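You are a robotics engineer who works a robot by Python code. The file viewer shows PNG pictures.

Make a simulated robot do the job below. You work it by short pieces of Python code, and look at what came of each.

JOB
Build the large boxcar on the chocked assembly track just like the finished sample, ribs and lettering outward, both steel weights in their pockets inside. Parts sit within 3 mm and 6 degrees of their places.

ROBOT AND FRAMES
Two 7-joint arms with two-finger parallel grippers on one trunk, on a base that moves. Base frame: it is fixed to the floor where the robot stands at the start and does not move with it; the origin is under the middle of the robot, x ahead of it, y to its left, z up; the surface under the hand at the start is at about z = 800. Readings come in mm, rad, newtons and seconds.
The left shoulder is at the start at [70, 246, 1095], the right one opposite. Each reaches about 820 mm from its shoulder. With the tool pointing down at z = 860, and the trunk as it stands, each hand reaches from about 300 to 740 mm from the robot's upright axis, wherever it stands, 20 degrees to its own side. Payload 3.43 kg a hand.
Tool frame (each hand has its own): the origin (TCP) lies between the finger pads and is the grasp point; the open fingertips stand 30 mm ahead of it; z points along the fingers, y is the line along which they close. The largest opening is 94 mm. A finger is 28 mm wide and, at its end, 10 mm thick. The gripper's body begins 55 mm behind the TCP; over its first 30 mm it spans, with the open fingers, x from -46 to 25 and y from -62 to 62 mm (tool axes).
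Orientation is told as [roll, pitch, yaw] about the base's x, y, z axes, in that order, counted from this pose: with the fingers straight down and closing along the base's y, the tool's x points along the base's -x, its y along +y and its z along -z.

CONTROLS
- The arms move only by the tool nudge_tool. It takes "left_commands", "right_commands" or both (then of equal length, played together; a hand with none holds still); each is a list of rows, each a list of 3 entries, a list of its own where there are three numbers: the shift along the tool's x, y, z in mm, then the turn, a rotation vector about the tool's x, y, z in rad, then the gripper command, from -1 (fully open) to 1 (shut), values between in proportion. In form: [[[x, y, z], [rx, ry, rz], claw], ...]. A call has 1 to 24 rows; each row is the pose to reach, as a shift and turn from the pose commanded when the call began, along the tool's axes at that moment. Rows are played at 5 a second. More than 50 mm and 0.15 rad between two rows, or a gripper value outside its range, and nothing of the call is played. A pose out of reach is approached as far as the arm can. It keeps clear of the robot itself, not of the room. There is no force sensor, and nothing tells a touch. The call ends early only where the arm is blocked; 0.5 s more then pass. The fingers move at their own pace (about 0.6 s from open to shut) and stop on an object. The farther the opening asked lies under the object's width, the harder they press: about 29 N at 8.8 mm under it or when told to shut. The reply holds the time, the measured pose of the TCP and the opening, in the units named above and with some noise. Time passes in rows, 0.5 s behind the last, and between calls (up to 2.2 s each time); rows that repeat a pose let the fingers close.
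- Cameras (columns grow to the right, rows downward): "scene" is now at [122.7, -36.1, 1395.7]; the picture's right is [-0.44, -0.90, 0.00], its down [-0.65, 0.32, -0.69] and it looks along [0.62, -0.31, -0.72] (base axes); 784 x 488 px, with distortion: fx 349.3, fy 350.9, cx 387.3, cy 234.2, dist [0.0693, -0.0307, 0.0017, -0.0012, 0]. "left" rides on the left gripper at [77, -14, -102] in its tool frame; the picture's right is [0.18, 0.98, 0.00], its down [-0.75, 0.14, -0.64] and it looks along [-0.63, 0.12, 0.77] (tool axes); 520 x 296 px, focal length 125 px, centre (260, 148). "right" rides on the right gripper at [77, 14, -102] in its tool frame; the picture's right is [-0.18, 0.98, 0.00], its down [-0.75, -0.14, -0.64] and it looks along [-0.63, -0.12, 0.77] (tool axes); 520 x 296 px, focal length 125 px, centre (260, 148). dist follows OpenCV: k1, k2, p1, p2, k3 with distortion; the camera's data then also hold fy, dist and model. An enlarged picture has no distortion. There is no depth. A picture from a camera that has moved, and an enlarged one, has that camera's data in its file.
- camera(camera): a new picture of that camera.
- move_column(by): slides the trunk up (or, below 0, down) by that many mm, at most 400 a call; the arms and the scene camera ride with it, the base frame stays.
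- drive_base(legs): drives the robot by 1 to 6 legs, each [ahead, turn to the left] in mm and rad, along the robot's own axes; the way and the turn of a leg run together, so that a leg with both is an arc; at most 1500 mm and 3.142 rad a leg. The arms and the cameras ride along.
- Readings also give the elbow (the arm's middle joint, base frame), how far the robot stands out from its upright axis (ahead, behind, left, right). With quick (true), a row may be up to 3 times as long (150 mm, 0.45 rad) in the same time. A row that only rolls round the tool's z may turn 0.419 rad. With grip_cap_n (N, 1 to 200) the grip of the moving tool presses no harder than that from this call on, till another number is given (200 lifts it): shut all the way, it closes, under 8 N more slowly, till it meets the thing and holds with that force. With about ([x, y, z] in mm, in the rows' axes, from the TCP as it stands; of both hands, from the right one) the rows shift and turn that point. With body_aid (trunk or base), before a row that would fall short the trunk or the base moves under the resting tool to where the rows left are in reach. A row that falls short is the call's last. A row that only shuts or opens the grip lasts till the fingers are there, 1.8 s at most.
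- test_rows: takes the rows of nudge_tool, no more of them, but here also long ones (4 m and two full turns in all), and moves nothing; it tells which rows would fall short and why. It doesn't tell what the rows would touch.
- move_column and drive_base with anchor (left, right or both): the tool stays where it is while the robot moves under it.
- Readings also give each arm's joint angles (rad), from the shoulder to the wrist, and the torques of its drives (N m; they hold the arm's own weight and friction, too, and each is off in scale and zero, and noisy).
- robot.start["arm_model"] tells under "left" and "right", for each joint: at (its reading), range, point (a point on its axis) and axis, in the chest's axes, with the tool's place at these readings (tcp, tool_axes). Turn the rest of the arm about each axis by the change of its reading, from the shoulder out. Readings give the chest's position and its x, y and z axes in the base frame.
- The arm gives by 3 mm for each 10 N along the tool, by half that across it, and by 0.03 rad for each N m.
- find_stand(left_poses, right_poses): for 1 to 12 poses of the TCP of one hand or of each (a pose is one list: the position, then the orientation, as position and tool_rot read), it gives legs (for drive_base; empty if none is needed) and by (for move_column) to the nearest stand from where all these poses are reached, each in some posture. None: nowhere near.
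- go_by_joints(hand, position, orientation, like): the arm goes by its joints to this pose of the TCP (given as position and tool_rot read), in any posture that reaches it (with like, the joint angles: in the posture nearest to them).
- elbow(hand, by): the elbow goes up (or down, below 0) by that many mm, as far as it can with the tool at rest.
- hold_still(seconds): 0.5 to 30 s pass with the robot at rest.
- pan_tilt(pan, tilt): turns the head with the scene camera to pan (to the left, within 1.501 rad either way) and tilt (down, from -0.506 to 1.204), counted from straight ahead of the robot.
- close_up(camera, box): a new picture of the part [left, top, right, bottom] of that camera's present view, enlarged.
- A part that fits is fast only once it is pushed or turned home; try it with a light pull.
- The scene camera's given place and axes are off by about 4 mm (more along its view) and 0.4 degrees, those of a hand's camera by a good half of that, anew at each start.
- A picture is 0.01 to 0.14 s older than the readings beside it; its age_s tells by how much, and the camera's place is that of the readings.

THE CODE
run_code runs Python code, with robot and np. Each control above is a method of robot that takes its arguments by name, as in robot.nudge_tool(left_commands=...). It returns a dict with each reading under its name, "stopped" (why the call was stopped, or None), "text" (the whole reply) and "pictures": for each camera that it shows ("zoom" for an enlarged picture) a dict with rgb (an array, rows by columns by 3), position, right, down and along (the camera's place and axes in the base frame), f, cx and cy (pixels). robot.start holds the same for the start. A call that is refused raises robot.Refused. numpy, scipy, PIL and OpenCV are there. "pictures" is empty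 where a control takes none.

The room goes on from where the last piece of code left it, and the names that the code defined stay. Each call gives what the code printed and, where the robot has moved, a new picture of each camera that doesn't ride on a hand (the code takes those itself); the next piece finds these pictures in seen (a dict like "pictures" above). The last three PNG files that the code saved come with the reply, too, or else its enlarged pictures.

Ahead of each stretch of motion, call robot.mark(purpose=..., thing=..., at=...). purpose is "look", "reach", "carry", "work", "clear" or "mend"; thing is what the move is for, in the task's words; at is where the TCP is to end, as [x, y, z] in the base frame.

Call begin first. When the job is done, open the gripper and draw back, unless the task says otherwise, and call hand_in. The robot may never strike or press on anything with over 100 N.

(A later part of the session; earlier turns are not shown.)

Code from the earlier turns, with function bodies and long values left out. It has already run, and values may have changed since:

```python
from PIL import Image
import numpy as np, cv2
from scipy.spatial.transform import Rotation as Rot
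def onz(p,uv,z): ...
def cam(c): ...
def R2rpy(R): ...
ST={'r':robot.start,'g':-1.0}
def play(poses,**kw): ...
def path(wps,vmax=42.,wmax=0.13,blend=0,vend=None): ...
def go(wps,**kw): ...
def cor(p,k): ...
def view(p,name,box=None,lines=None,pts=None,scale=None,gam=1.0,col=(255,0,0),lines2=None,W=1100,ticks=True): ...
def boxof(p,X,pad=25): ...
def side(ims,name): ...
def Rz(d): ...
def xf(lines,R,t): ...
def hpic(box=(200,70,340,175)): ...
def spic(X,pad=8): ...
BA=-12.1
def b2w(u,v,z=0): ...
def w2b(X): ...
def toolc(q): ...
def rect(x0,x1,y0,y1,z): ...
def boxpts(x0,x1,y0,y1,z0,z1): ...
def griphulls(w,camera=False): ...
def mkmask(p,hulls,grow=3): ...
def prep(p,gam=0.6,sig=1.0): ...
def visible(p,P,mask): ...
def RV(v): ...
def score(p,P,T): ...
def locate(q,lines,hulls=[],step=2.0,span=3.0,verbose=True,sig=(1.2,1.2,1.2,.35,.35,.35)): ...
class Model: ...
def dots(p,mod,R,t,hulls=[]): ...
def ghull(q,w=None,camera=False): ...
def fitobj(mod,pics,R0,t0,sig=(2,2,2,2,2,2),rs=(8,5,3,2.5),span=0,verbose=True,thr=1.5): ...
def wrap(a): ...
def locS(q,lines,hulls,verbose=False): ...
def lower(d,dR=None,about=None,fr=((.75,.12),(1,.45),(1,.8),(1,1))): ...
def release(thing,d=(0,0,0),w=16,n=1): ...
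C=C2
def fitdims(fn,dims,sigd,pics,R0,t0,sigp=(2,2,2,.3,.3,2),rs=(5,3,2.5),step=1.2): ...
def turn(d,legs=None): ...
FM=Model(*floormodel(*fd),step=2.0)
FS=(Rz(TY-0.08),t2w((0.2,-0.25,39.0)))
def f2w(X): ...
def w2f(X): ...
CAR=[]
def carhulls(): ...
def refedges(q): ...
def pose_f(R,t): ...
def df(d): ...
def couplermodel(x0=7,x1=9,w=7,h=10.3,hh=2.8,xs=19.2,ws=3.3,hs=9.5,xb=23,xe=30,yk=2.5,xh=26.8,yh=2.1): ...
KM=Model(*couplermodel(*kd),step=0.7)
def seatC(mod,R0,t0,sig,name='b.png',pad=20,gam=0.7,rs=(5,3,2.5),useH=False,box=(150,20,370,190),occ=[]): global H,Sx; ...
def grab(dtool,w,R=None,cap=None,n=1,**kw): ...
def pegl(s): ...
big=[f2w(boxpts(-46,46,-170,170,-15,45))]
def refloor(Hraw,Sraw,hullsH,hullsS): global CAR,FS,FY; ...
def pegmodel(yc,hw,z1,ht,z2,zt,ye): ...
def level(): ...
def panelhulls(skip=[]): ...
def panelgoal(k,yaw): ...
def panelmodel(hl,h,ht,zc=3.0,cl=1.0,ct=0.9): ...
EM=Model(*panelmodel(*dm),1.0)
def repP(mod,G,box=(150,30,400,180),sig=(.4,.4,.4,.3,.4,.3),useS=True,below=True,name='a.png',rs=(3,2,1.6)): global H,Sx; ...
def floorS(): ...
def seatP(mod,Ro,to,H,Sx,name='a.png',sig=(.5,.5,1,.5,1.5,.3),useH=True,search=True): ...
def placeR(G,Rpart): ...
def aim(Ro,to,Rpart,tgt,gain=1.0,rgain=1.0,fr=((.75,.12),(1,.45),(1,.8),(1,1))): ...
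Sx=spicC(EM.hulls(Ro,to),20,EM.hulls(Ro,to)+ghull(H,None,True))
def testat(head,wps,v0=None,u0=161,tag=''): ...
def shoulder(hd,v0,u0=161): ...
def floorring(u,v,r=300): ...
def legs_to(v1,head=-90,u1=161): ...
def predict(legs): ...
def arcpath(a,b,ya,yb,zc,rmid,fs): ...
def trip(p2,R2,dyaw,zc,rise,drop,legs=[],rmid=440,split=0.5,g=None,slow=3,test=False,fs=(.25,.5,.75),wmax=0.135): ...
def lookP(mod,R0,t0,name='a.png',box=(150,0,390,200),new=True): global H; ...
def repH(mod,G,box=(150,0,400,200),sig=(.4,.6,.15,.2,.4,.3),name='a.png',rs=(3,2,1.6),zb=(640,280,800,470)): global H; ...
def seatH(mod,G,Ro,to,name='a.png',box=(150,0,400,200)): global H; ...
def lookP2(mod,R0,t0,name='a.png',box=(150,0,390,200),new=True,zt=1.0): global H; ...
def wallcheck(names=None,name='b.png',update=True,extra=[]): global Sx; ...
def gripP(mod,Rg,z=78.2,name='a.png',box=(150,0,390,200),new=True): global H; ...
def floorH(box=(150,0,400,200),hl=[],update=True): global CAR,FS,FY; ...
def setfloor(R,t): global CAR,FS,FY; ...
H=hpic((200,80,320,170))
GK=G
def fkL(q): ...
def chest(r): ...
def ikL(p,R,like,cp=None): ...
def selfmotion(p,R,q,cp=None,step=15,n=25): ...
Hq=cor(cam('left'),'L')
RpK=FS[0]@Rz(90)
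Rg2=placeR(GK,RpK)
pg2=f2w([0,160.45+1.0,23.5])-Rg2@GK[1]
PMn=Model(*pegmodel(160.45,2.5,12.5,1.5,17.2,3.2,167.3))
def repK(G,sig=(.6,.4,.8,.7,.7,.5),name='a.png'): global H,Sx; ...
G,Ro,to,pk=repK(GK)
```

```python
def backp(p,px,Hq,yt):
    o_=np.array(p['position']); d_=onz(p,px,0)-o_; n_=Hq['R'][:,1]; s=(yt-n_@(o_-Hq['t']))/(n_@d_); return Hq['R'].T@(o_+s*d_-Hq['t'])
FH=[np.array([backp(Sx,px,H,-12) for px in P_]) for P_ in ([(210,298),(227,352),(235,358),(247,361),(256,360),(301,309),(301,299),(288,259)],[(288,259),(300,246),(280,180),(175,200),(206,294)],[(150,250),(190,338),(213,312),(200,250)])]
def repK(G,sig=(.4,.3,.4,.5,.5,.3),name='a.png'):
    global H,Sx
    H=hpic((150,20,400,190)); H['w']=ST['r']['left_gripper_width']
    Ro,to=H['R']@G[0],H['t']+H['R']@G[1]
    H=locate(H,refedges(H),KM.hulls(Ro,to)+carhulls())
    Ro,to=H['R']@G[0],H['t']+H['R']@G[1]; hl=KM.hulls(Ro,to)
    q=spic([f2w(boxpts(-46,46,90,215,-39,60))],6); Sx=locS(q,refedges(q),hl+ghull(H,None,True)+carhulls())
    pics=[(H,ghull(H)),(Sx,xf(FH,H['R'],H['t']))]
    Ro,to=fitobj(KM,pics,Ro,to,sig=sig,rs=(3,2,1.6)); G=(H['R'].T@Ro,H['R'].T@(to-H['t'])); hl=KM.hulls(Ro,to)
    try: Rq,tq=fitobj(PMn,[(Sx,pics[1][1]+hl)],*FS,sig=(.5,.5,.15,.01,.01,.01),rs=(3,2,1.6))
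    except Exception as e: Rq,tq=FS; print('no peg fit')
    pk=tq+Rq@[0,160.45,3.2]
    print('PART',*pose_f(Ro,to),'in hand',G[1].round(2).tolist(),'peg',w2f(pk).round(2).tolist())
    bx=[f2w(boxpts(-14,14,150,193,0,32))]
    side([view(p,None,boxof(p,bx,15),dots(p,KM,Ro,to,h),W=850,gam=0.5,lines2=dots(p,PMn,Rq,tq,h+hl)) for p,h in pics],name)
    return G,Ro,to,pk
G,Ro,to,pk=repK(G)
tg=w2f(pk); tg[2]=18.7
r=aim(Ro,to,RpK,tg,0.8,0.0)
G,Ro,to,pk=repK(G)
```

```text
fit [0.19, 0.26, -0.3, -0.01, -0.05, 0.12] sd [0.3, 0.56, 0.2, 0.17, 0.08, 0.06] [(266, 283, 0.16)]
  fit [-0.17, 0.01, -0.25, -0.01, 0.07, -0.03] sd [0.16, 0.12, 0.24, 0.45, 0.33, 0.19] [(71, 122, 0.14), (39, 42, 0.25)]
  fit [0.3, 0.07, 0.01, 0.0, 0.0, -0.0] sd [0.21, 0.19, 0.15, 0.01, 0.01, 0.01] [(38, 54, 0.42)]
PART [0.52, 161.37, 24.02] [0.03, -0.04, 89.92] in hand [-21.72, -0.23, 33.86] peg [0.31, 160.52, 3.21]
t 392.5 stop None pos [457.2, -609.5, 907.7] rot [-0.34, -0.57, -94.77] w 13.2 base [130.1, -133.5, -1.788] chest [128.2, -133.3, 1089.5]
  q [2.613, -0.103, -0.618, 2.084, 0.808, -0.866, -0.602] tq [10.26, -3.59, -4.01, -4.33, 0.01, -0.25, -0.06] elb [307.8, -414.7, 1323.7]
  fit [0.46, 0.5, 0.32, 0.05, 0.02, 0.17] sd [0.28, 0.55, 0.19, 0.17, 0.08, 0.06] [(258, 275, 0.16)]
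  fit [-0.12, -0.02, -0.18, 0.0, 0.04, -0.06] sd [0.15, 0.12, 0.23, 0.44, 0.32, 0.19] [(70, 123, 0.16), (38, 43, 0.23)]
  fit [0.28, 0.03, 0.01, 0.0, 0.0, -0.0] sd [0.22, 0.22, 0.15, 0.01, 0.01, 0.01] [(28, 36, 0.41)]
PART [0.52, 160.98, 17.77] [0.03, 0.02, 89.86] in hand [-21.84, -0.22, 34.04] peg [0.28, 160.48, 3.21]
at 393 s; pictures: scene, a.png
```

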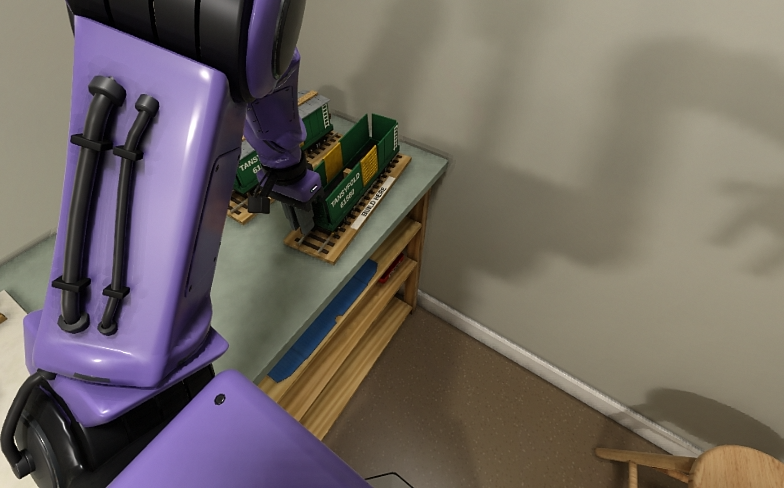

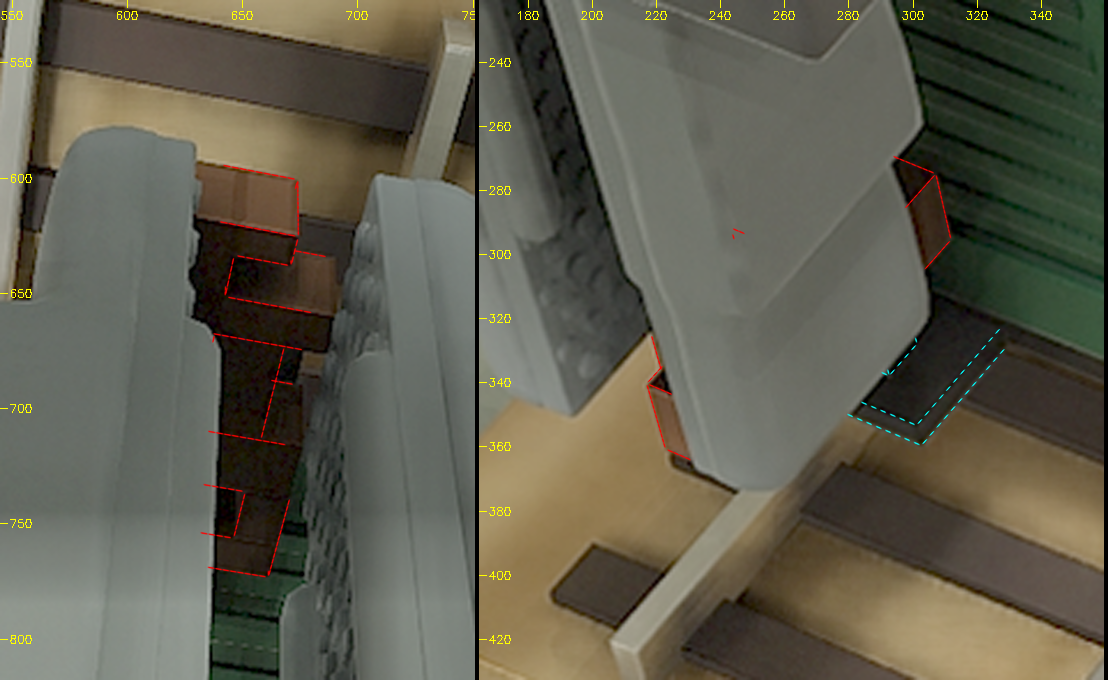

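```python
robot.mark(purpose='work',thing='second coupler',at=(ST['cp']+[0,0,-14.3]).tolist())
r=aim(Ro,to,RpK,[0.2,160.45,14.8],1.0,0.0,fr=((1,.1),(1,.5),(1,.85),(1,1)))
G,Ro,to,pk=repK(G)
```

```text
t 393.5 stop None pos [457.0, -610.2, 905.0] rot [-0.34, -0.46, -94.77] w 13.2 base [130.1, -133.5, -1.788] chest [128.3, -133.4, 1089.5]
  q [2.606, -0.098, -0.616, 2.082, 0.808, -0.859, -0.606] tq [10.45, -3.61, -3.8, -3.87, 0.03, -0.14, -0.12] elb [307.7, -415.3, 1326.1]
  fit [0.24, 0.26, -0.24, -0.01, 0.01, 0.17] sd [0.28, 0.54, 0.19, 0.17, 0.08, 0.06] [(239, 255, 0.18)]
  fit [-0.09, 0.0, -0.08, -0.05, 0.07, -0.04] sd [0.15, 0.12, 0.24, 0.45, 0.34, 0.2] [(77, 123, 0.28), (37, 43, 0.23)]
  fit [0.26, 0.01, 0.01, 0.0, 0.0, -0.0] sd [0.22, 0.24, 0.15, 0.01, 0.01, 0.01] [(24, 32, 0.48)]
PART [0.8, 160.64, 14.99] [0.01, 0.06, 89.83] in hand [-21.93, -0.22, 34.12] peg [0.26, 160.46, 3.21]
at 393 s; pictures: scene, a.png
```

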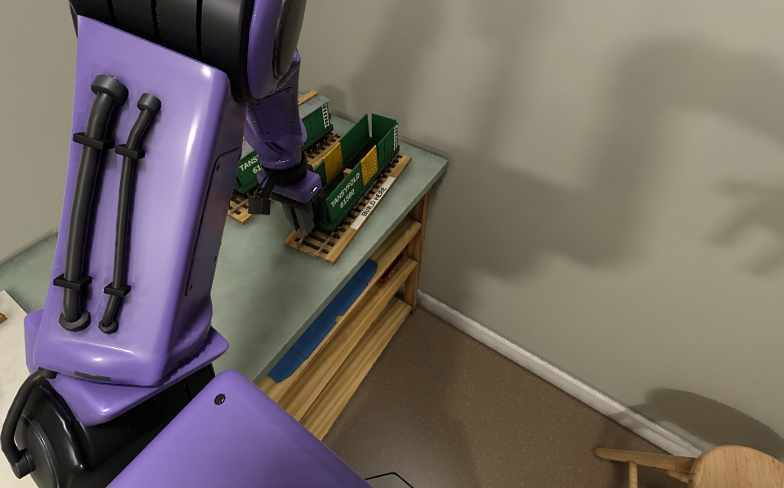

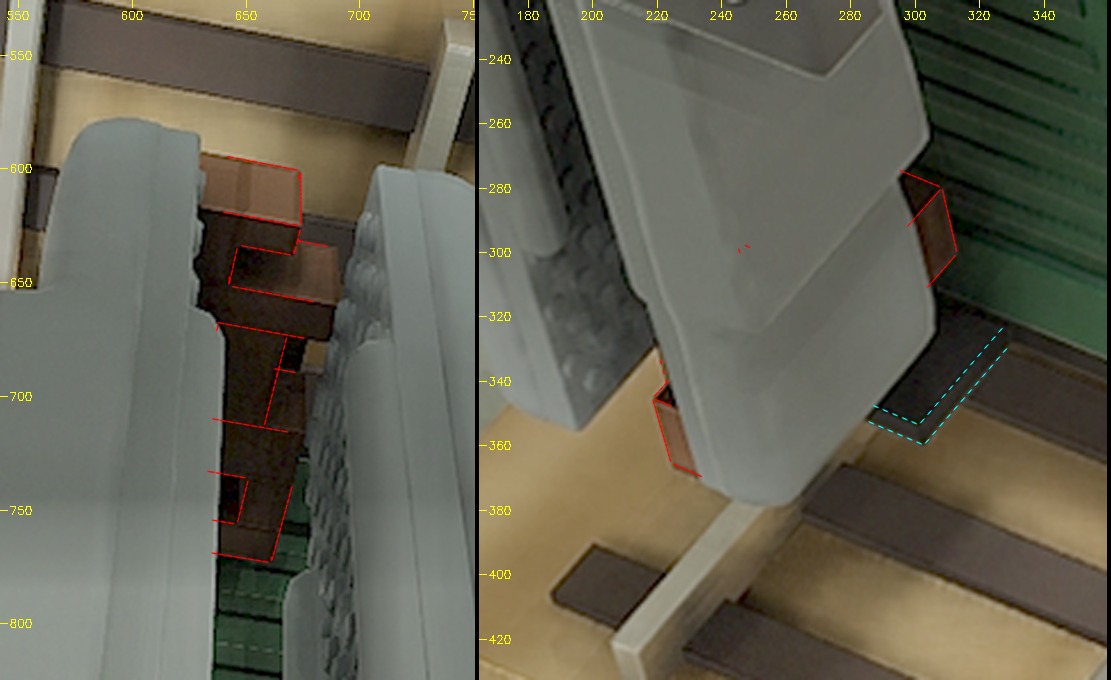

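```python
r=aim(Ro,to,RpK,[0.15,160.45,12.4],1.0,0.0,fr=((1,.05),(1,.45),(1,.85),(1,1)))
G,Ro,to,pk=repK(G)
```

```text
t 394.4 stop None pos [457.3, -610.6, 902.8] rot [-0.34, -0.46, -94.77] w 13.2 base [130.1, -133.5, -1.788] chest [128.3, -133.3, 1089.5]
  q [2.602, -0.096, -0.611, 2.082, 0.81, -0.852, -0.606] tq [10.45, -3.59, -3.85, -3.81, 0.04, -0.05, -0.12] elb [307.5, -418.8, 1322.9]
  fit [0.04, 0.54, -0.34, 0.07, 0.05, 0.21] sd [0.28, 0.52, 0.19, 0.17, 0.08, 0.06] [(232, 253, 0.18)]
  fit [-0.05, -0.02, -0.04, -0.03, 0.07, -0.01] sd [0.17, 0.12, 0.25, 0.45, 0.34, 0.2] [(77, 123, 0.29), (35, 43, 0.25)]
  fit [0.28, -0.05, 0.02, 0.0, 0.0, -0.0] sd [0.21, 0.29, 0.15, 0.01, 0.01, 0.01] [(24, 28, 0.5)]
PART [-0.08, 160.25, 12.59] [-0.02, 0.15, 89.8] in hand [-21.98, -0.21, 34.16] peg [0.28, 160.4, 3.22]
at 394 s; pictures: scene, a.png
```

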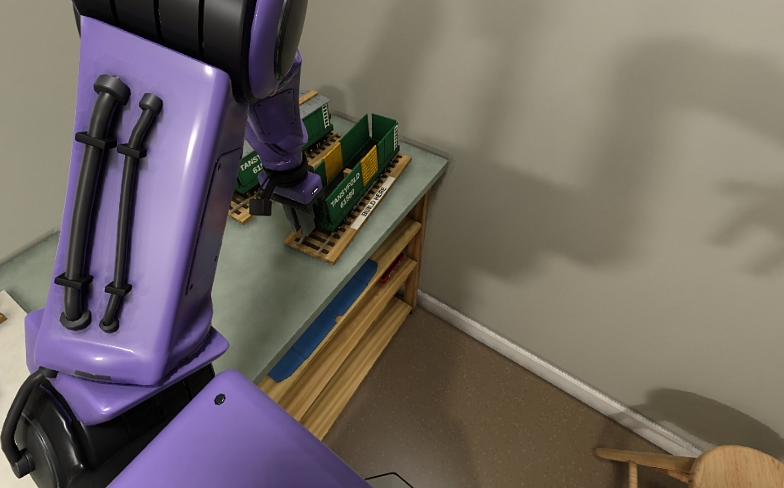

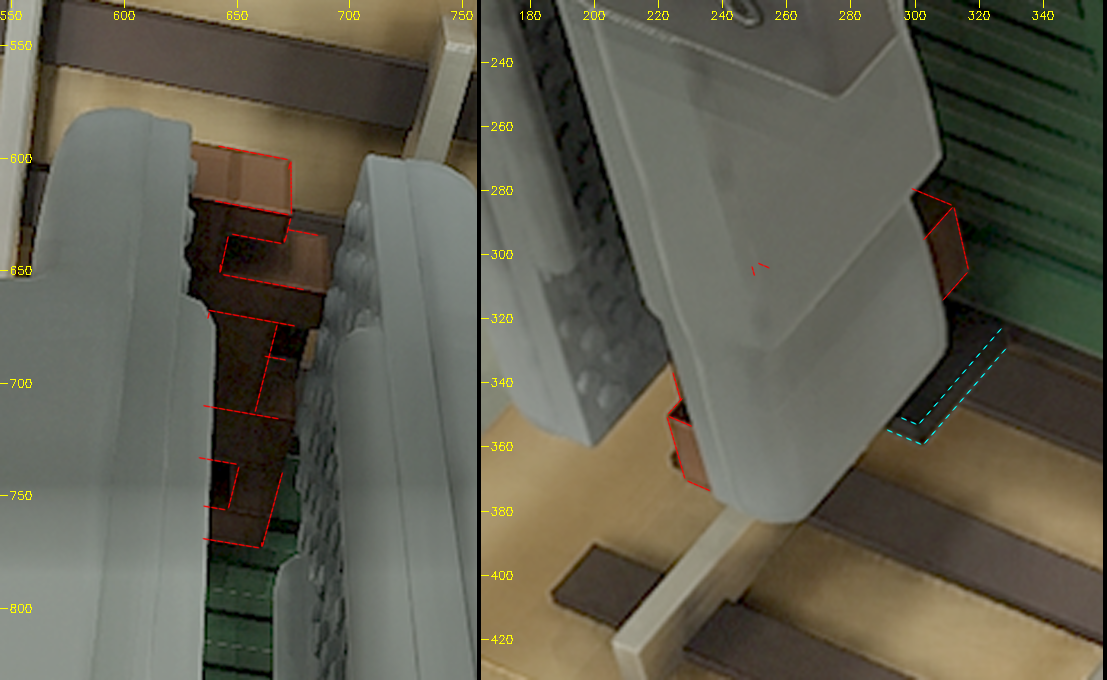

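```python
r=lower(df([0.15,0.2,-4.0]),fr=((1,.3),(1,.7),(1,1),(1,1)))
G,Ro,to,pk=repK(G); level()
```

```text
t 395.4 stop None pos [456.2, -610.5, 899.6] rot [-0.34, -0.46, -94.77] w 13.2 base [130.1, -133.5, -1.788] chest [128.2, -133.3, 1089.5]
  q [2.594, -0.089, -0.607, 2.082, 0.81, -0.838, -0.613] tq [10.52, -3.73, -3.96, -4.24, 0.05, -0.23, -0.06] elb [307.4, -421.6, 1321.9]
  fit [-0.13, 1.2, -0.58, 0.05, 0.04, 0.07] sd [0.28, 0.52, 0.18, 0.17, 0.08, 0.06] [(222, 242, 0.2)]
  fit [0.02, -0.01, 0.04, -0.07, -0.0, 0.0] sd [0.16, 0.12, 0.24, 0.44, 0.32, 0.2] [(80, 123, 0.15), (37, 42, 0.2)]
  fit [0.32, -0.02, 0.02, 0.0, 0.0, -0.0] sd [0.22, 0.39, 0.15, 0.01, 0.01, 0.01] [(13, 19, 0.39)]
PART [-0.11, 160.21, 8.55] [-0.09, 0.09, 89.82] in hand [-21.96, -0.2, 34.12] peg [0.32, 160.43, 3.22]
floor pitch 1.0
at 395 s; pictures: scene, a.png
```

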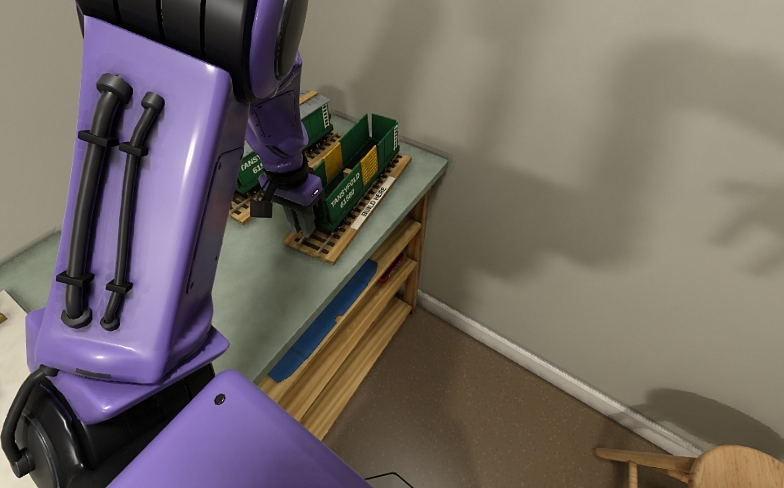

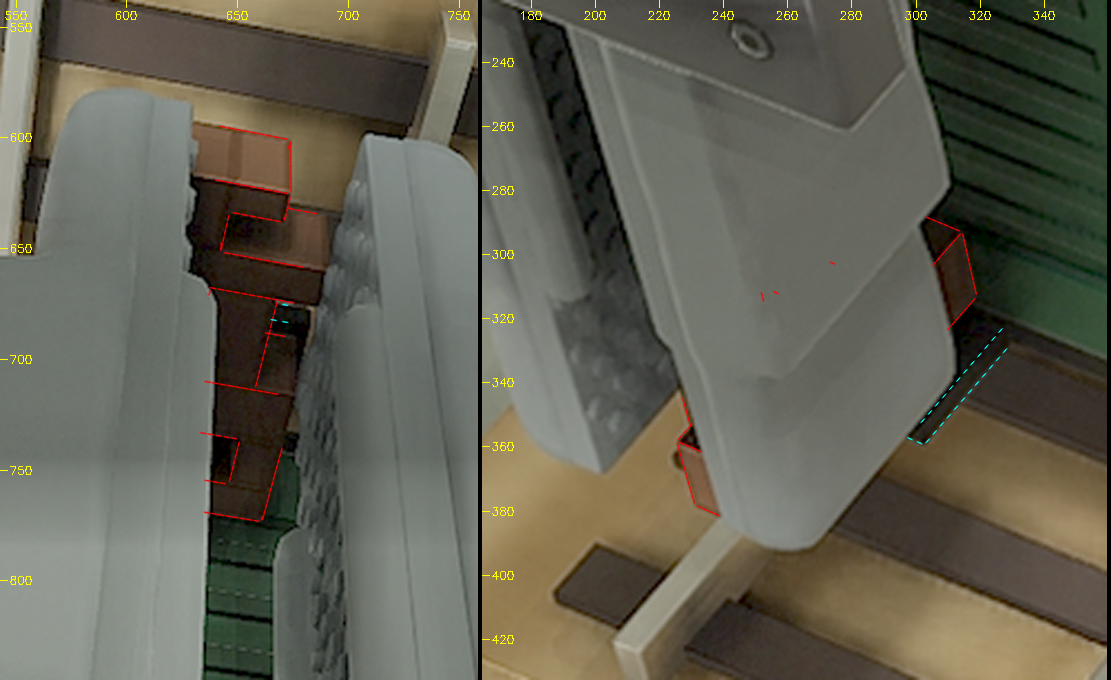

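```python
r=lower(df([0.15,0.15,-5.1]),fr=((1,.35),(1,.75),(1,1),(1,1)))
G,Ro,to,pk=repK(G)
wallcheck(update=False)
```

```text
t 396.4 stop None pos [455.3, -610.4, 893.7] rot [-0.34, -0.57, -94.77] w 13.2 base [130.1, -133.5, -1.788] chest [128.2, -133.3, 1089.5]
  q [2.585, -0.082, -0.602, 2.084, 0.81, -0.82, -0.623] tq [10.32, -4.14, -3.82, -4.05, 0.04, -0.28, -0.04] elb [309.9, -423.3, 1322.6]
  fit [0.17, 0.95, -0.27, -0.03, -0.01, 0.14] sd [0.26, 0.5, 0.18, 0.17, 0.08, 0.06] [(210, 226, 0.19)]
  fit [0.1, 0.05, 0.07, -0.06, -0.15, -0.04] sd [0.15, 0.12, 0.23, 0.45, 0.32, 0.2] [(81, 123, 0.24), (38, 42, 0.24)]
  fit [0.32, -0.0, 0.02, 0.0, 0.0, -0.0] sd [0.36, 0.5, 0.15, 0.01, 0.01, 0.01] [(5, 6, 0.71)]
PART [-0.42, 160.89, 3.55] [-0.23, -0.0, 89.78] in hand [-21.85, -0.25, 34.05] peg [0.32, 160.45, 3.22]
3 foot [0.42, 147.15, 4.67] top [0.21, 152.08, 80.51] lean in -3.71
4 foot [0.23, -147.11, 3.92] top [0.53, -152.14, 79.75] lean in -3.79
5 foot [38.21, -83.07, 3.42] top [42.66, -83.18, 79.29] lean in -3.36
6 foot [38.51, 13.31, 3.6] top [38.52, 13.29, 79.6] lean in -0.0
7 foot [39.26, 96.64, 3.13] top [34.92, 96.6, 79.0] lean in 3.27
8 foot [-38.4, -97.54, 3.63] top [-38.43, -97.31, 79.63] lean in -0.03
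9 foot [-38.75, -13.24, 3.75] top [-35.28, -13.22, 79.67] lean in 2.62
10 foot [-39.26, 83.45, 4.17] top [-34.41, 83.33, 80.02] lean in 3.66
at 396 s; pictures: scene, a.png, b.png
```

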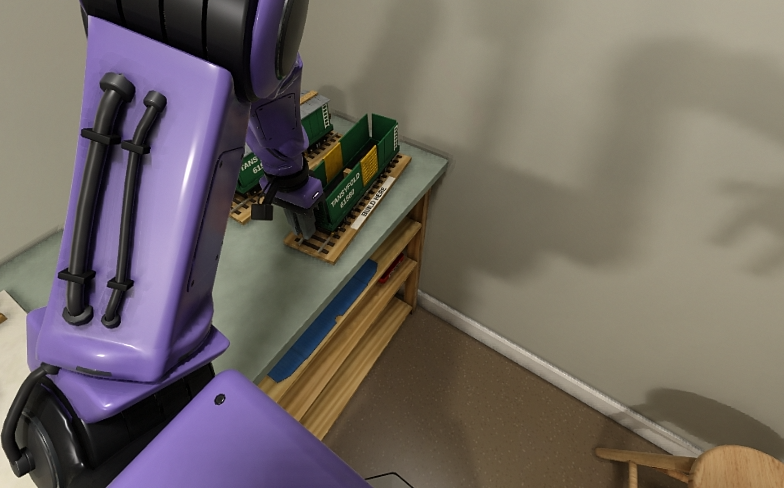

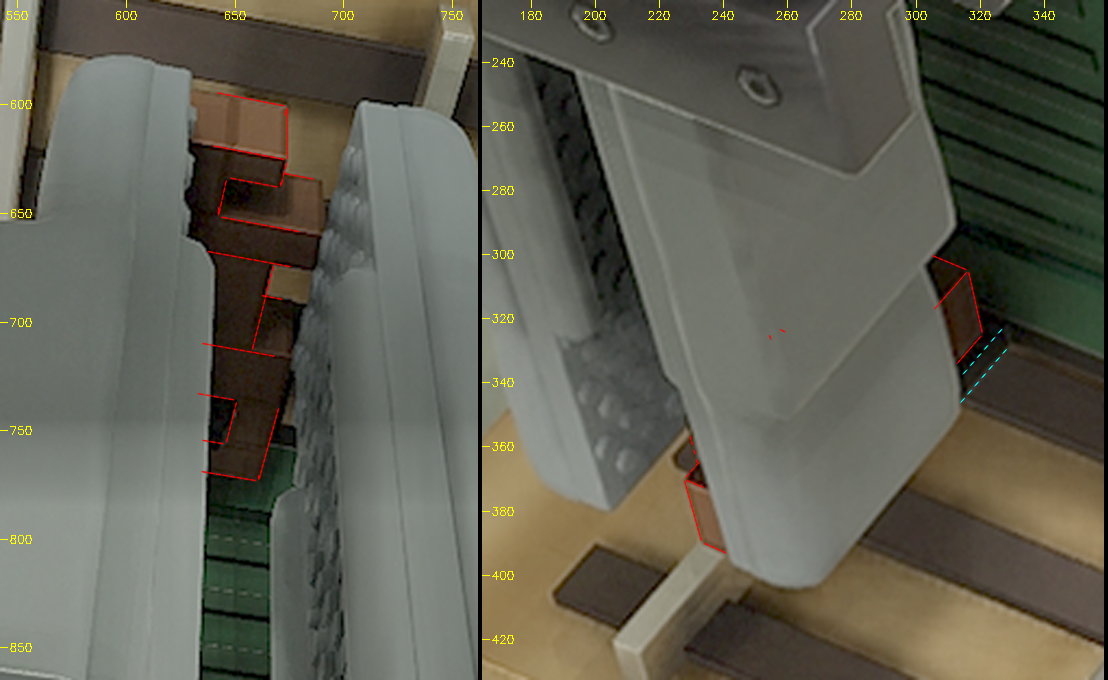

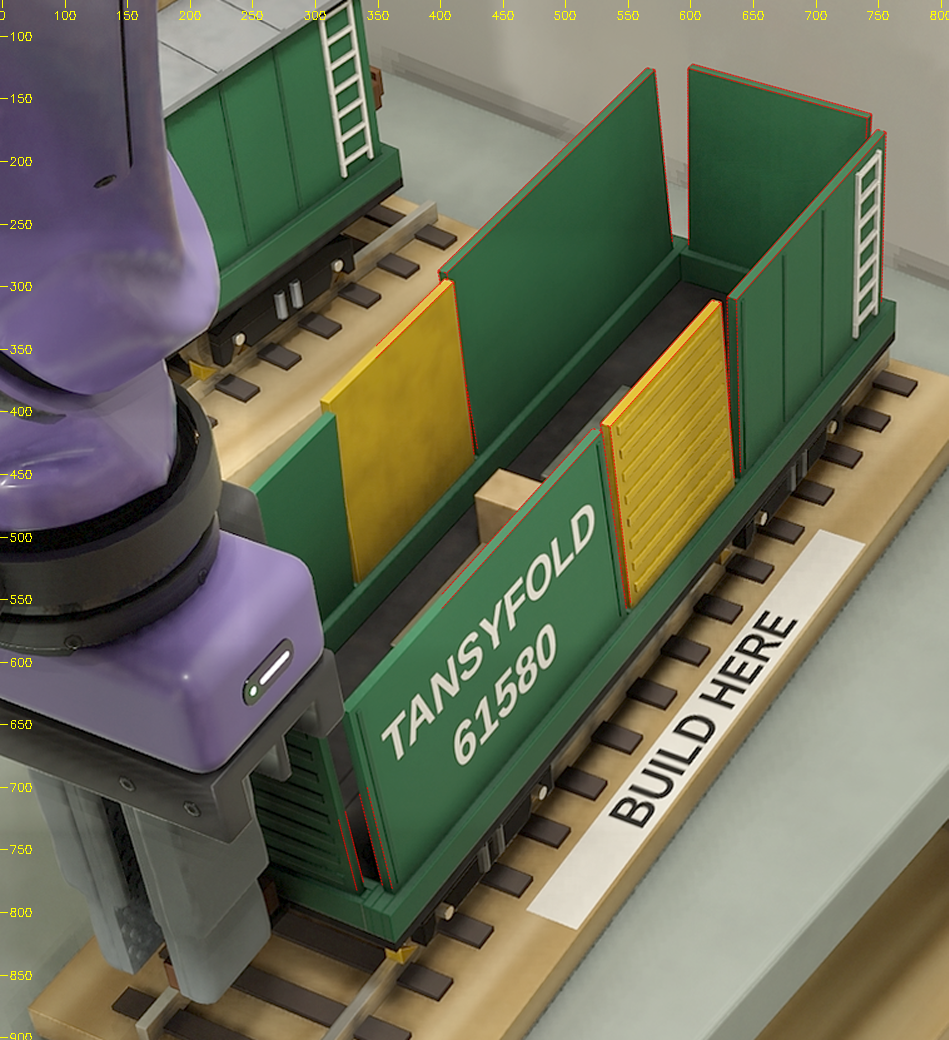

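```python
def roofmodel(W=43.8,L=152.4,te=3,wf=10,hr=5.5,yp=89,hw=2.5,z1=11,ht=1.5,z2=15.5):
    """origin: centre, at the height of the eaves' top edge"""
    ln=[[(s*W,-L,z),(s*W,L,z)] for s in (-1,1) for z in (0,-te)]+[[(a*W,b*L,0),(a*W,b*L,-te)] for a in (-1,1) for b in (-1,1)]
    for b in (-1,1):
        ln+=[[(-W,b*L,0),(-wf,b*L,hr)],[(-wf,b*L,hr),(wf,b*L,hr)],[(wf,b*L,hr),(W,b*L,0)],[(-W,b*L,-te),(W,b*L,-te)]]
        ln+=[[(a*hw,b*yp+c_*hw,hr),(a*hw,b*yp+c_*hw,z1),(a*ht,b*yp+c_*ht,z2)] for a in (-1,1) for c_ in (-1,1)]+[rect(-ht,ht,b*yp-ht,b*yp+ht,z2),rect(-hw,hw,b*yp-hw,b*yp+hw,hr)]
    so=[np.vstack([boxpts(-W,W,-L,L,-te,0),boxpts(-wf,wf,-L,L,0,hr)])]+[np.vstack([boxpts(-hw,hw,b*yp-hw,b*yp+hw,hr,z1),boxpts(-ht,ht,b*yp-ht,b*yp+ht,z1,z2)]) for b in (-1,1)]
    return ln,so
RM=Model(*roofmodel()); RR,tR=Rz(BA),b2w(790.4,144.3,833)
ims=[]
for k in ('MS9','MS2','ML5'):
    p=C[k]; ims.append(view(p,None,boxof(p,RM.hulls(RR,tR),25),dots(p,RM,RR,tR,[]),W=1000,gam=0.7))
for n_,i_ in zip('abc',ims): Image.fromarray(i_).save(n_+'.png')
```

```text
at 396 s; pictures: a.png, b.png, c.png
```

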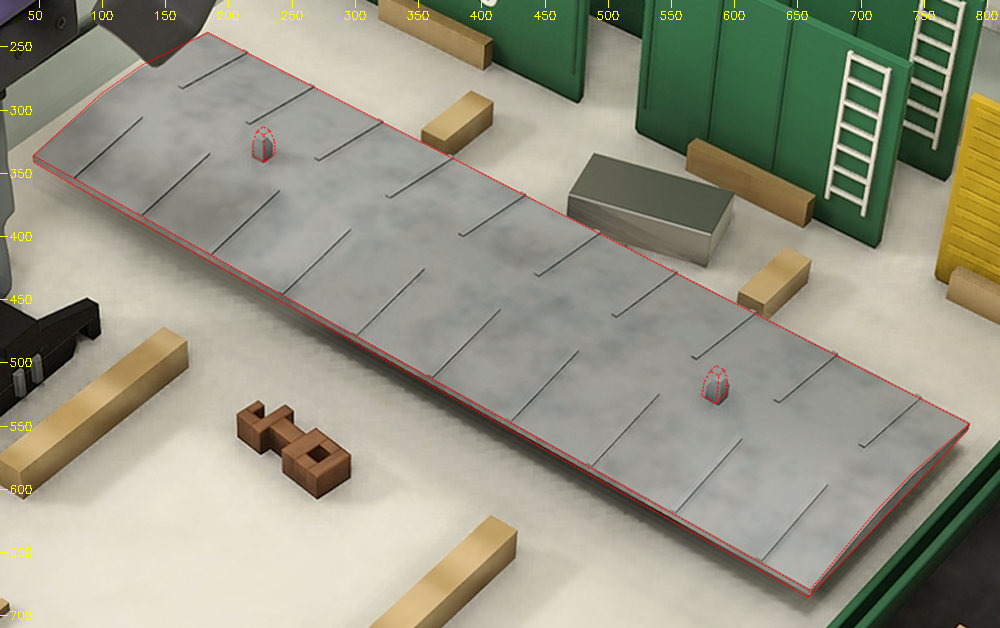

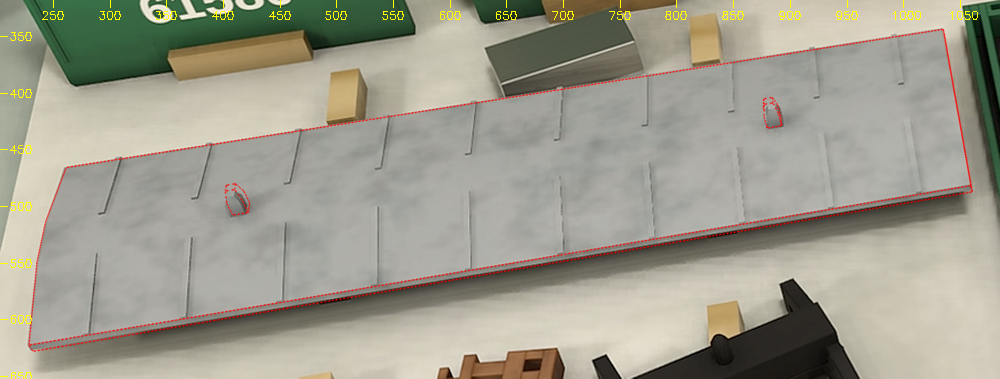

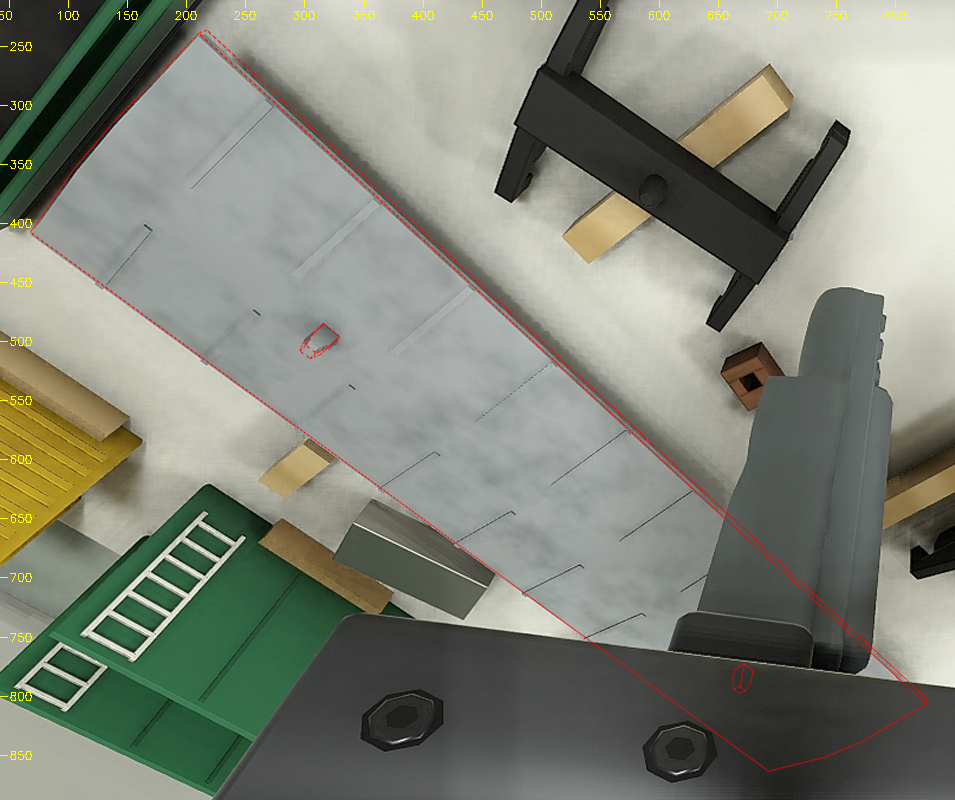

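```python
pics=[(C['MS9'],[]),(C['MS2'],[]),(C['ML5'],[]),(C['MS6'],[]),(C['MS5'],[])]
RR,tR,rdm=fitdims(roofmodel,[43.8,152.4,3,10,5.5,89,2.5,10.5,1.5,14],[1,1,1,2,1,1,.3,1,.5,1.5],pics[:3],RR,tR,sigp=(2,2,2,.3,.3,1),rs=(4,3,2))
print(w2b(tR).round(2).tolist(),np.degrees(Rot.from_matrix(RR).as_euler('xyz'))-[0,0,BA],rdm.round(2).tolist())
RM=Model(*roofmodel(*rdm))
view(C['MS2'],'a.png',(215,540,640,660),W=1600,gam=0.45)
view(C['MS2'],'b.png',(680,450,1085,580),W=1600,gam=0.45)
view(C['MS9'],'c.png',(480,520,810,710),W=1500,gam=0.45)
```

```text
fit [0.79, 0.42, -0.41, 0.08, -0.22, 0.19, 43.74, 152.73, 2.52, 9.48, 4.35, 89.8, 2.52, 9.65, 1.31, 12.48] sd [0.12, 0.06, 0.11, 0.04, 0.12, 0.04, 0.1, 0.06, 0.05, 1.24, 0.13, 0.07, 0.06, 0.41, 0.11, 0.23] [(999, 1060, 0.31), (1016, 1065, 0.12), (587, 995, 0.25)]
[791.19, 144.72, 832.59] [ 0.1 -0.2  0.2] [43.74, 152.73, 2.52, 9.48, 4.35, 89.8, 2.52, 9.65, 1.31, 12.48]
at 396 s; pictures: a.png, b.png, c.png
```

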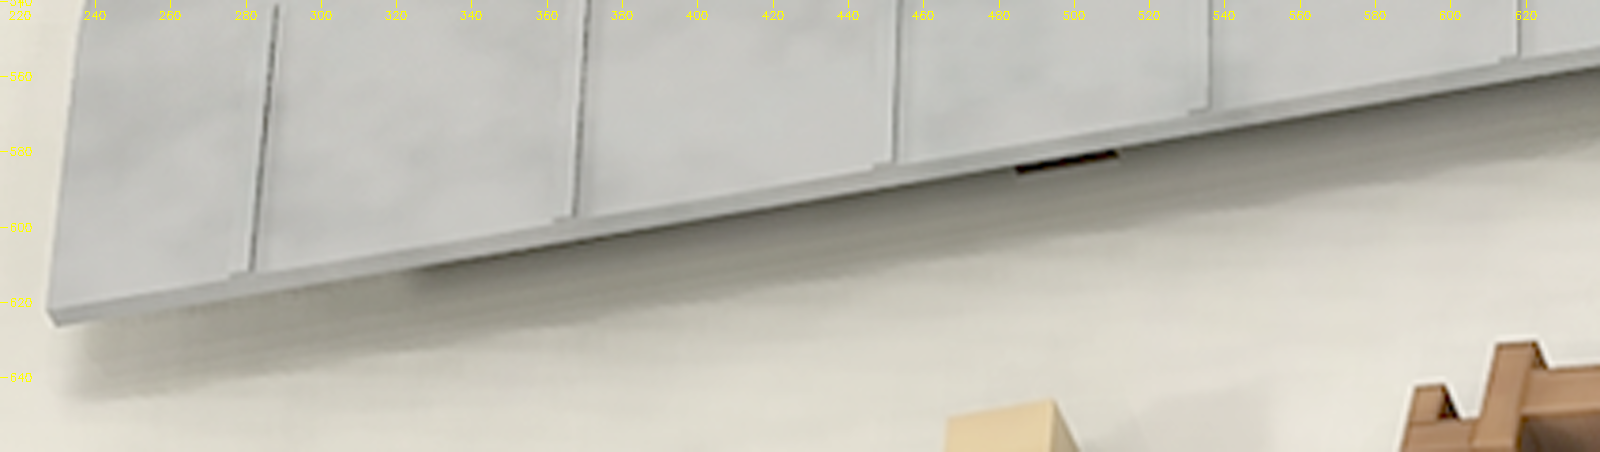

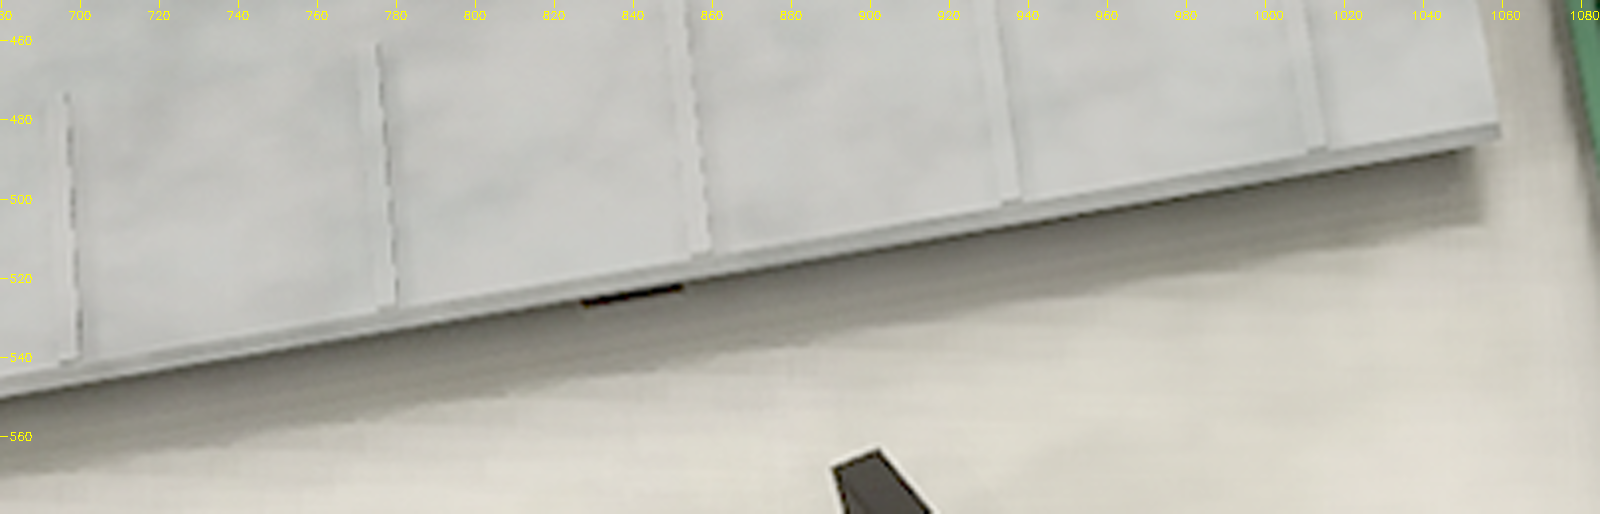

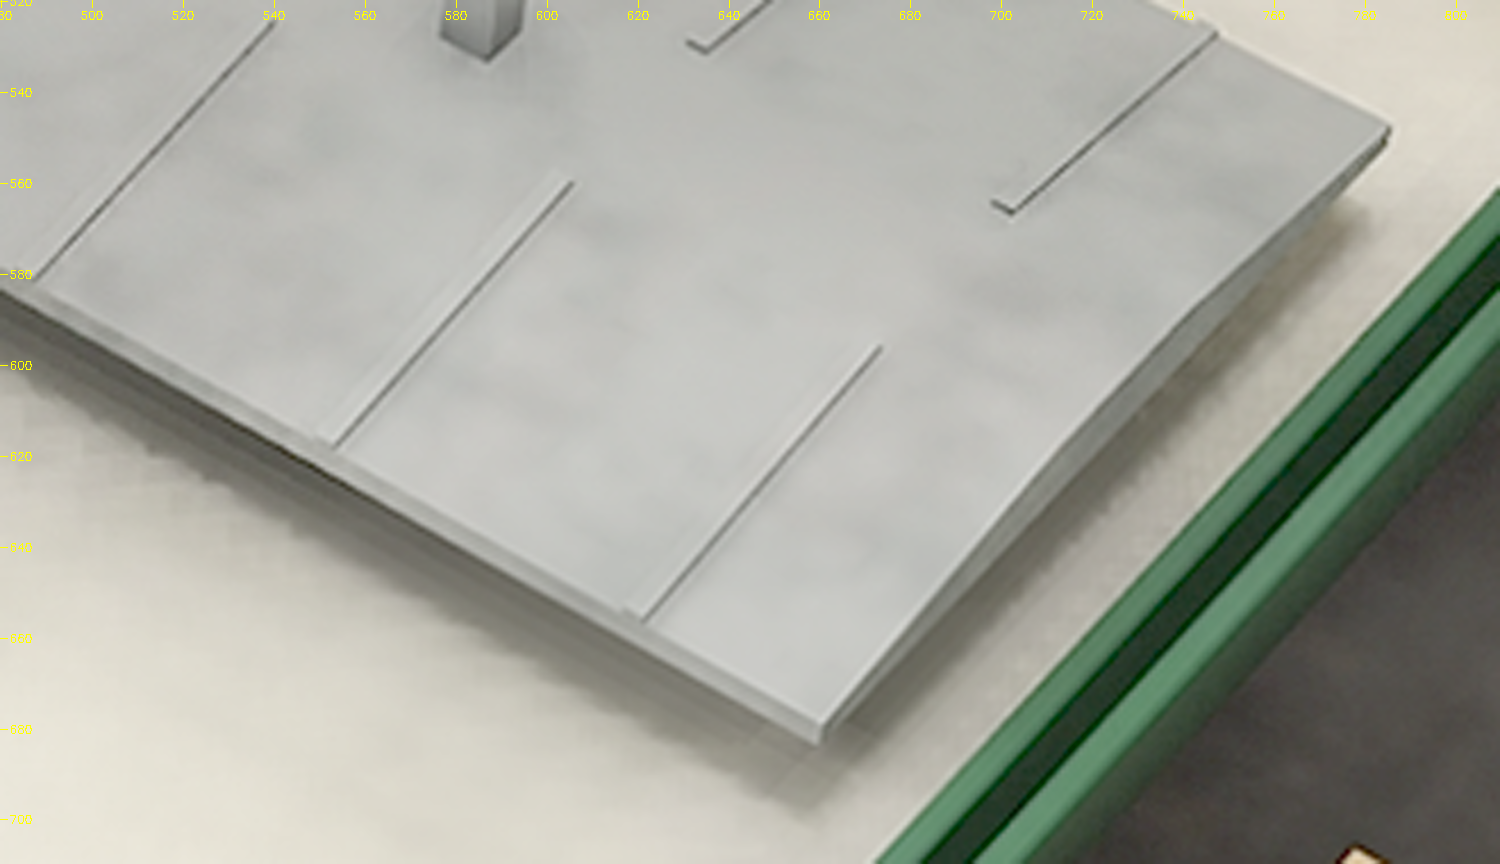

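```python
r=release('second coupler',w=25)
p0=ST['cp'].copy(); pe=p0+df([0,-17.8,60])
robot.mark(purpose='work',thing='end wall',at=pe.tolist())
ps=path([(p0+df([0,0,30]),None,None),(p0+df([0,-9,60]),None,None)],blend=0.6,vmax=30)
ps+=[(p0+df([0,y,60]),ST['cR'],ST['g']) for y in (-13,-15.3,-16.8,-17.8)]
r=play(ps)
H=hpic((150,20,400,190)); H['w']=r['left_gripper_width']; H=locate(H,refedges(H),carhulls()); print('tool',w2f(H['t']).round(2).tolist(),np.degrees(R2rpy(FS[0].T@H['R'])))
q=spic([f2w(boxpts(-46,46,90,215,-39,100))],6); Sx=locS(q,refedges(q),ghull(H,None,True)+carhulls())
RK2f,tK2f=fitobj(KM,[(Sx,ghull(H,None,True)),(H,ghull(H))],RpK@RV([0,4,0]),f2w([0,160.45,3.6]),sig=(.5,.5,1,1,3,3)); print('coupler',*pose_f(RK2f,tK2f))
mod,R_,t_=CAR[3]; Ru=FS[0]@Rz(-90)
side([view(p,None,boxof(p,[f2w(boxpts(-46,46,140,195,0,85))],15),dots(p,KM,RK2f,tK2f,h),W=900,gam=0.55,lines2=dots(p,EM,Ru,f2w([0.3,147.6,4.3]),h)) for p,h in ((H,ghull(H)),(Sx,[]))],'a.png')
```

```text
t 397.0 stop None pos [455.3, -610.7, 893.6] rot [-0.34, -0.46, -94.77] w 25.4 base [130.1, -133.5, -1.788] chest [128.2, -133.3, 1089.5]
  q [2.585, -0.082, -0.602, 2.084, 0.81, -0.82, -0.623] tq [10.64, -3.8, -4.01, -3.92, 0.04, -0.24, -0.07] elb [309.9, -423.3, 1322.6]
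t 399.1 stop None pos [454.4, -626.9, 954.3] rot [-0.34, -0.46, -94.88] w 25.4 base [130.1, -133.5, -1.788] chest [128.2, -133.3, 1089.9]
  q [2.663, -0.148, -0.642, 2.002, 0.803, -1.038, -0.478] tq [10.34, -3.31, -4.44, -5.03, 0.01, -0.3, -0.04] elb [295.7, -400.6, 1334.3]
  fit [-0.44, 0.16, -0.36, -0.0, -0.2, 0.07] sd [0.39, 0.55, 0.18, 0.14, 0.09, 0.06] [(346, 375, 0.15)]
tool [-0.9, 164.75, 98.04] [ -0.3  -0.2 -89.3]
  fit [-0.01, 0.18, 0.18, -1.18, -1.19, 0.16] sd [0.07, 0.06, 0.12, 0.36, 0.31, 0.13] [(305, 357, 0.33), (338, 388, 0.34)]
coupler [-0.18, 160.46, 3.78] [-1.17, 2.81, 90.17]
at 399 s; pictures: scene, a.png
```

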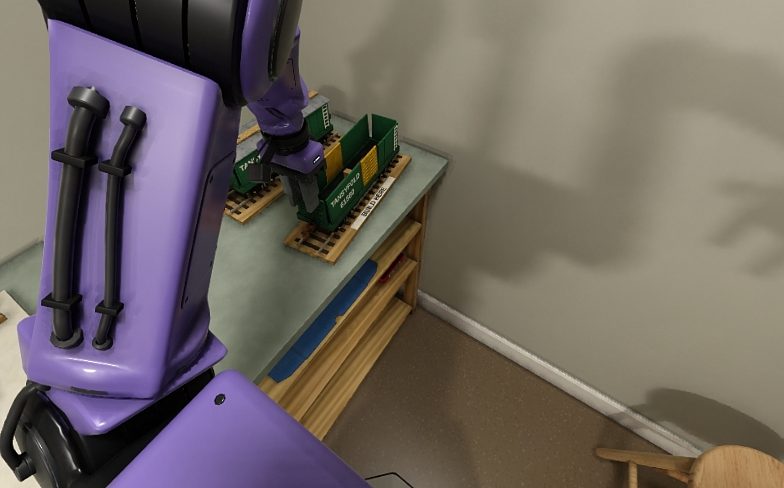

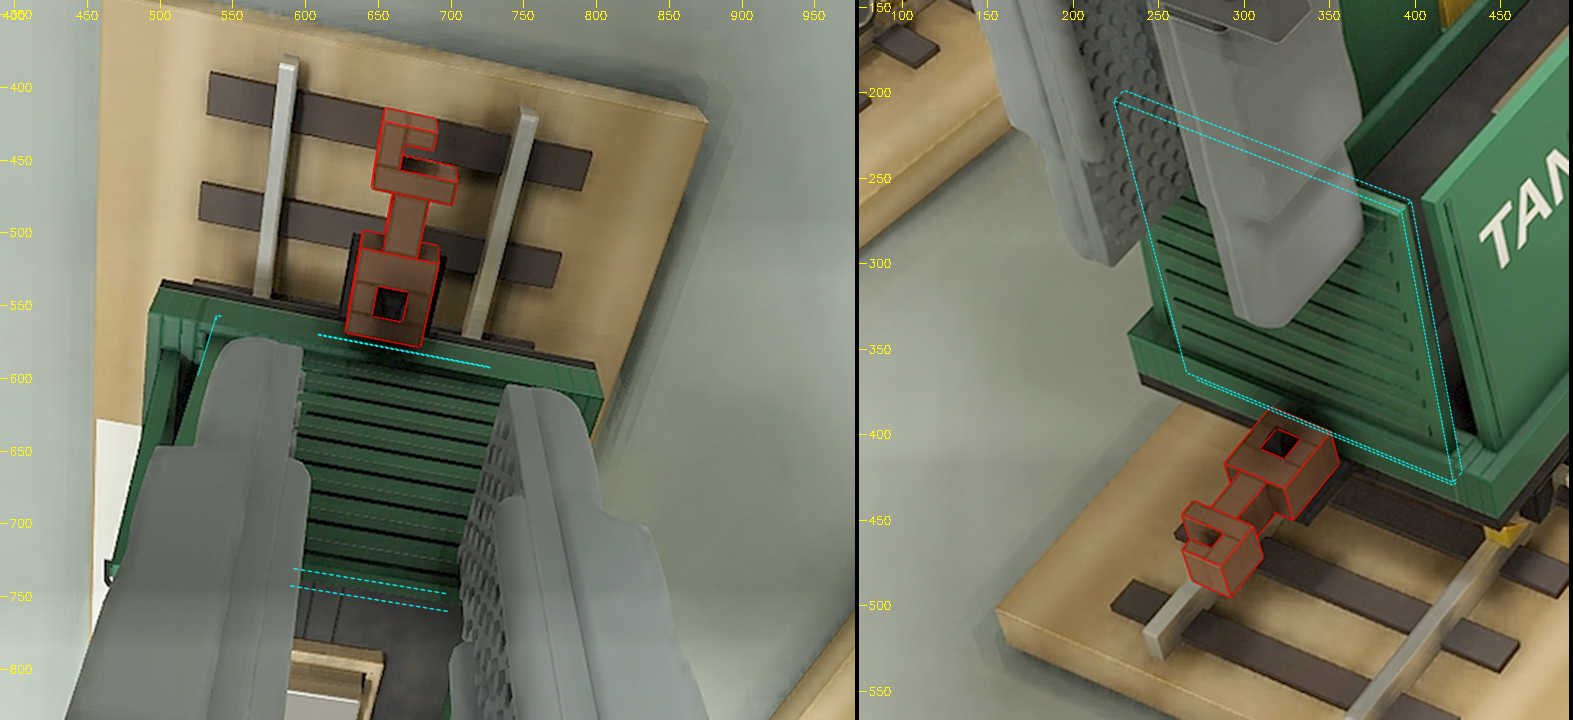

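```python
def fitE1(name='a.png'):
    global H,Sx
    H=hpic((150,20,400,190)); H['w']=ST['r']['left_gripper_width']; H=locate(H,refedges(H),carhulls()); print('tool',w2f(H['t']).round(2).tolist())
    q=spic([f2w(boxpts(-46,46,90,215,-39,100))],6); Sx=locS(q,refedges(q),ghull(H,None,True)+carhulls())
    keep=EM.P[:,2]>13; m2=Model(EM.lines,EM.solids); m2.P,m2.T=EM.P[keep],EM.T[keep]
    pics=[(H,ghull(H)),(Sx,xf(griphulls(H['w']),H['R'],H['t'])+ghull(H,None,True)[-1:])]
    it=[]
    for p,h in pics:
        prep(p); v=m2.vis(p,Ru,f2w([0.3,147.5,4.4])); P,T=m2.P[v],m2.T[v]; v=visible(p,P@Ru.T+f2w([0.3,147.5,4.4]),mkmask(p,h,3)); it.append((p,P[v],T[v]))
    b=max((sum(score(p,P@(Ru@RV([0,a,0])).T+f2w([0.3,147.5,4.4]),T@Ru.T) for p,P,T in it if len(P)>2),a) for a in np.arange(-4,4.1,.2))
    R_,t_=fitobj(m2,pics,Ru@RV([0,b[1],0]),f2w([0.3,147.5,4.4]),sig=(.2,.4,.3,.1,1,.1),rs=(3,2,1.6))
    print('E1 foot',w2f(t_).round(2).tolist(),'top',w2f(t_+R_@[0,0,76]).round(2).tolist())
    side([view(p,None,boxof(p,[f2w(boxpts(-46,46,140,160,10,85))],15),dots(p,m2,R_,t_,h),W=800,gam=0.55) for p,h in pics],name); return R_,t_
R_,t_=fitE1()
```

```text
fit [-0.46, 0.15, -0.36, -0.0, -0.21, 0.08] sd [0.39, 0.55, 0.18, 0.14, 0.09, 0.06] [(346, 375, 0.15)]
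tool [-0.9, 164.74, 98.03]
  fit [0.03, -0.06, 0.09, -0.02, -0.19, 0.03] sd [0.15, 0.12, 0.24, 0.09, 0.18, 0.09] [(51, 55, 0.59), (130, 151, 0.28)]
E1 foot [0.24, 147.47, 4.49] top [0.26, 149.05, 80.47]
at 399 s; pictures: a.png
```

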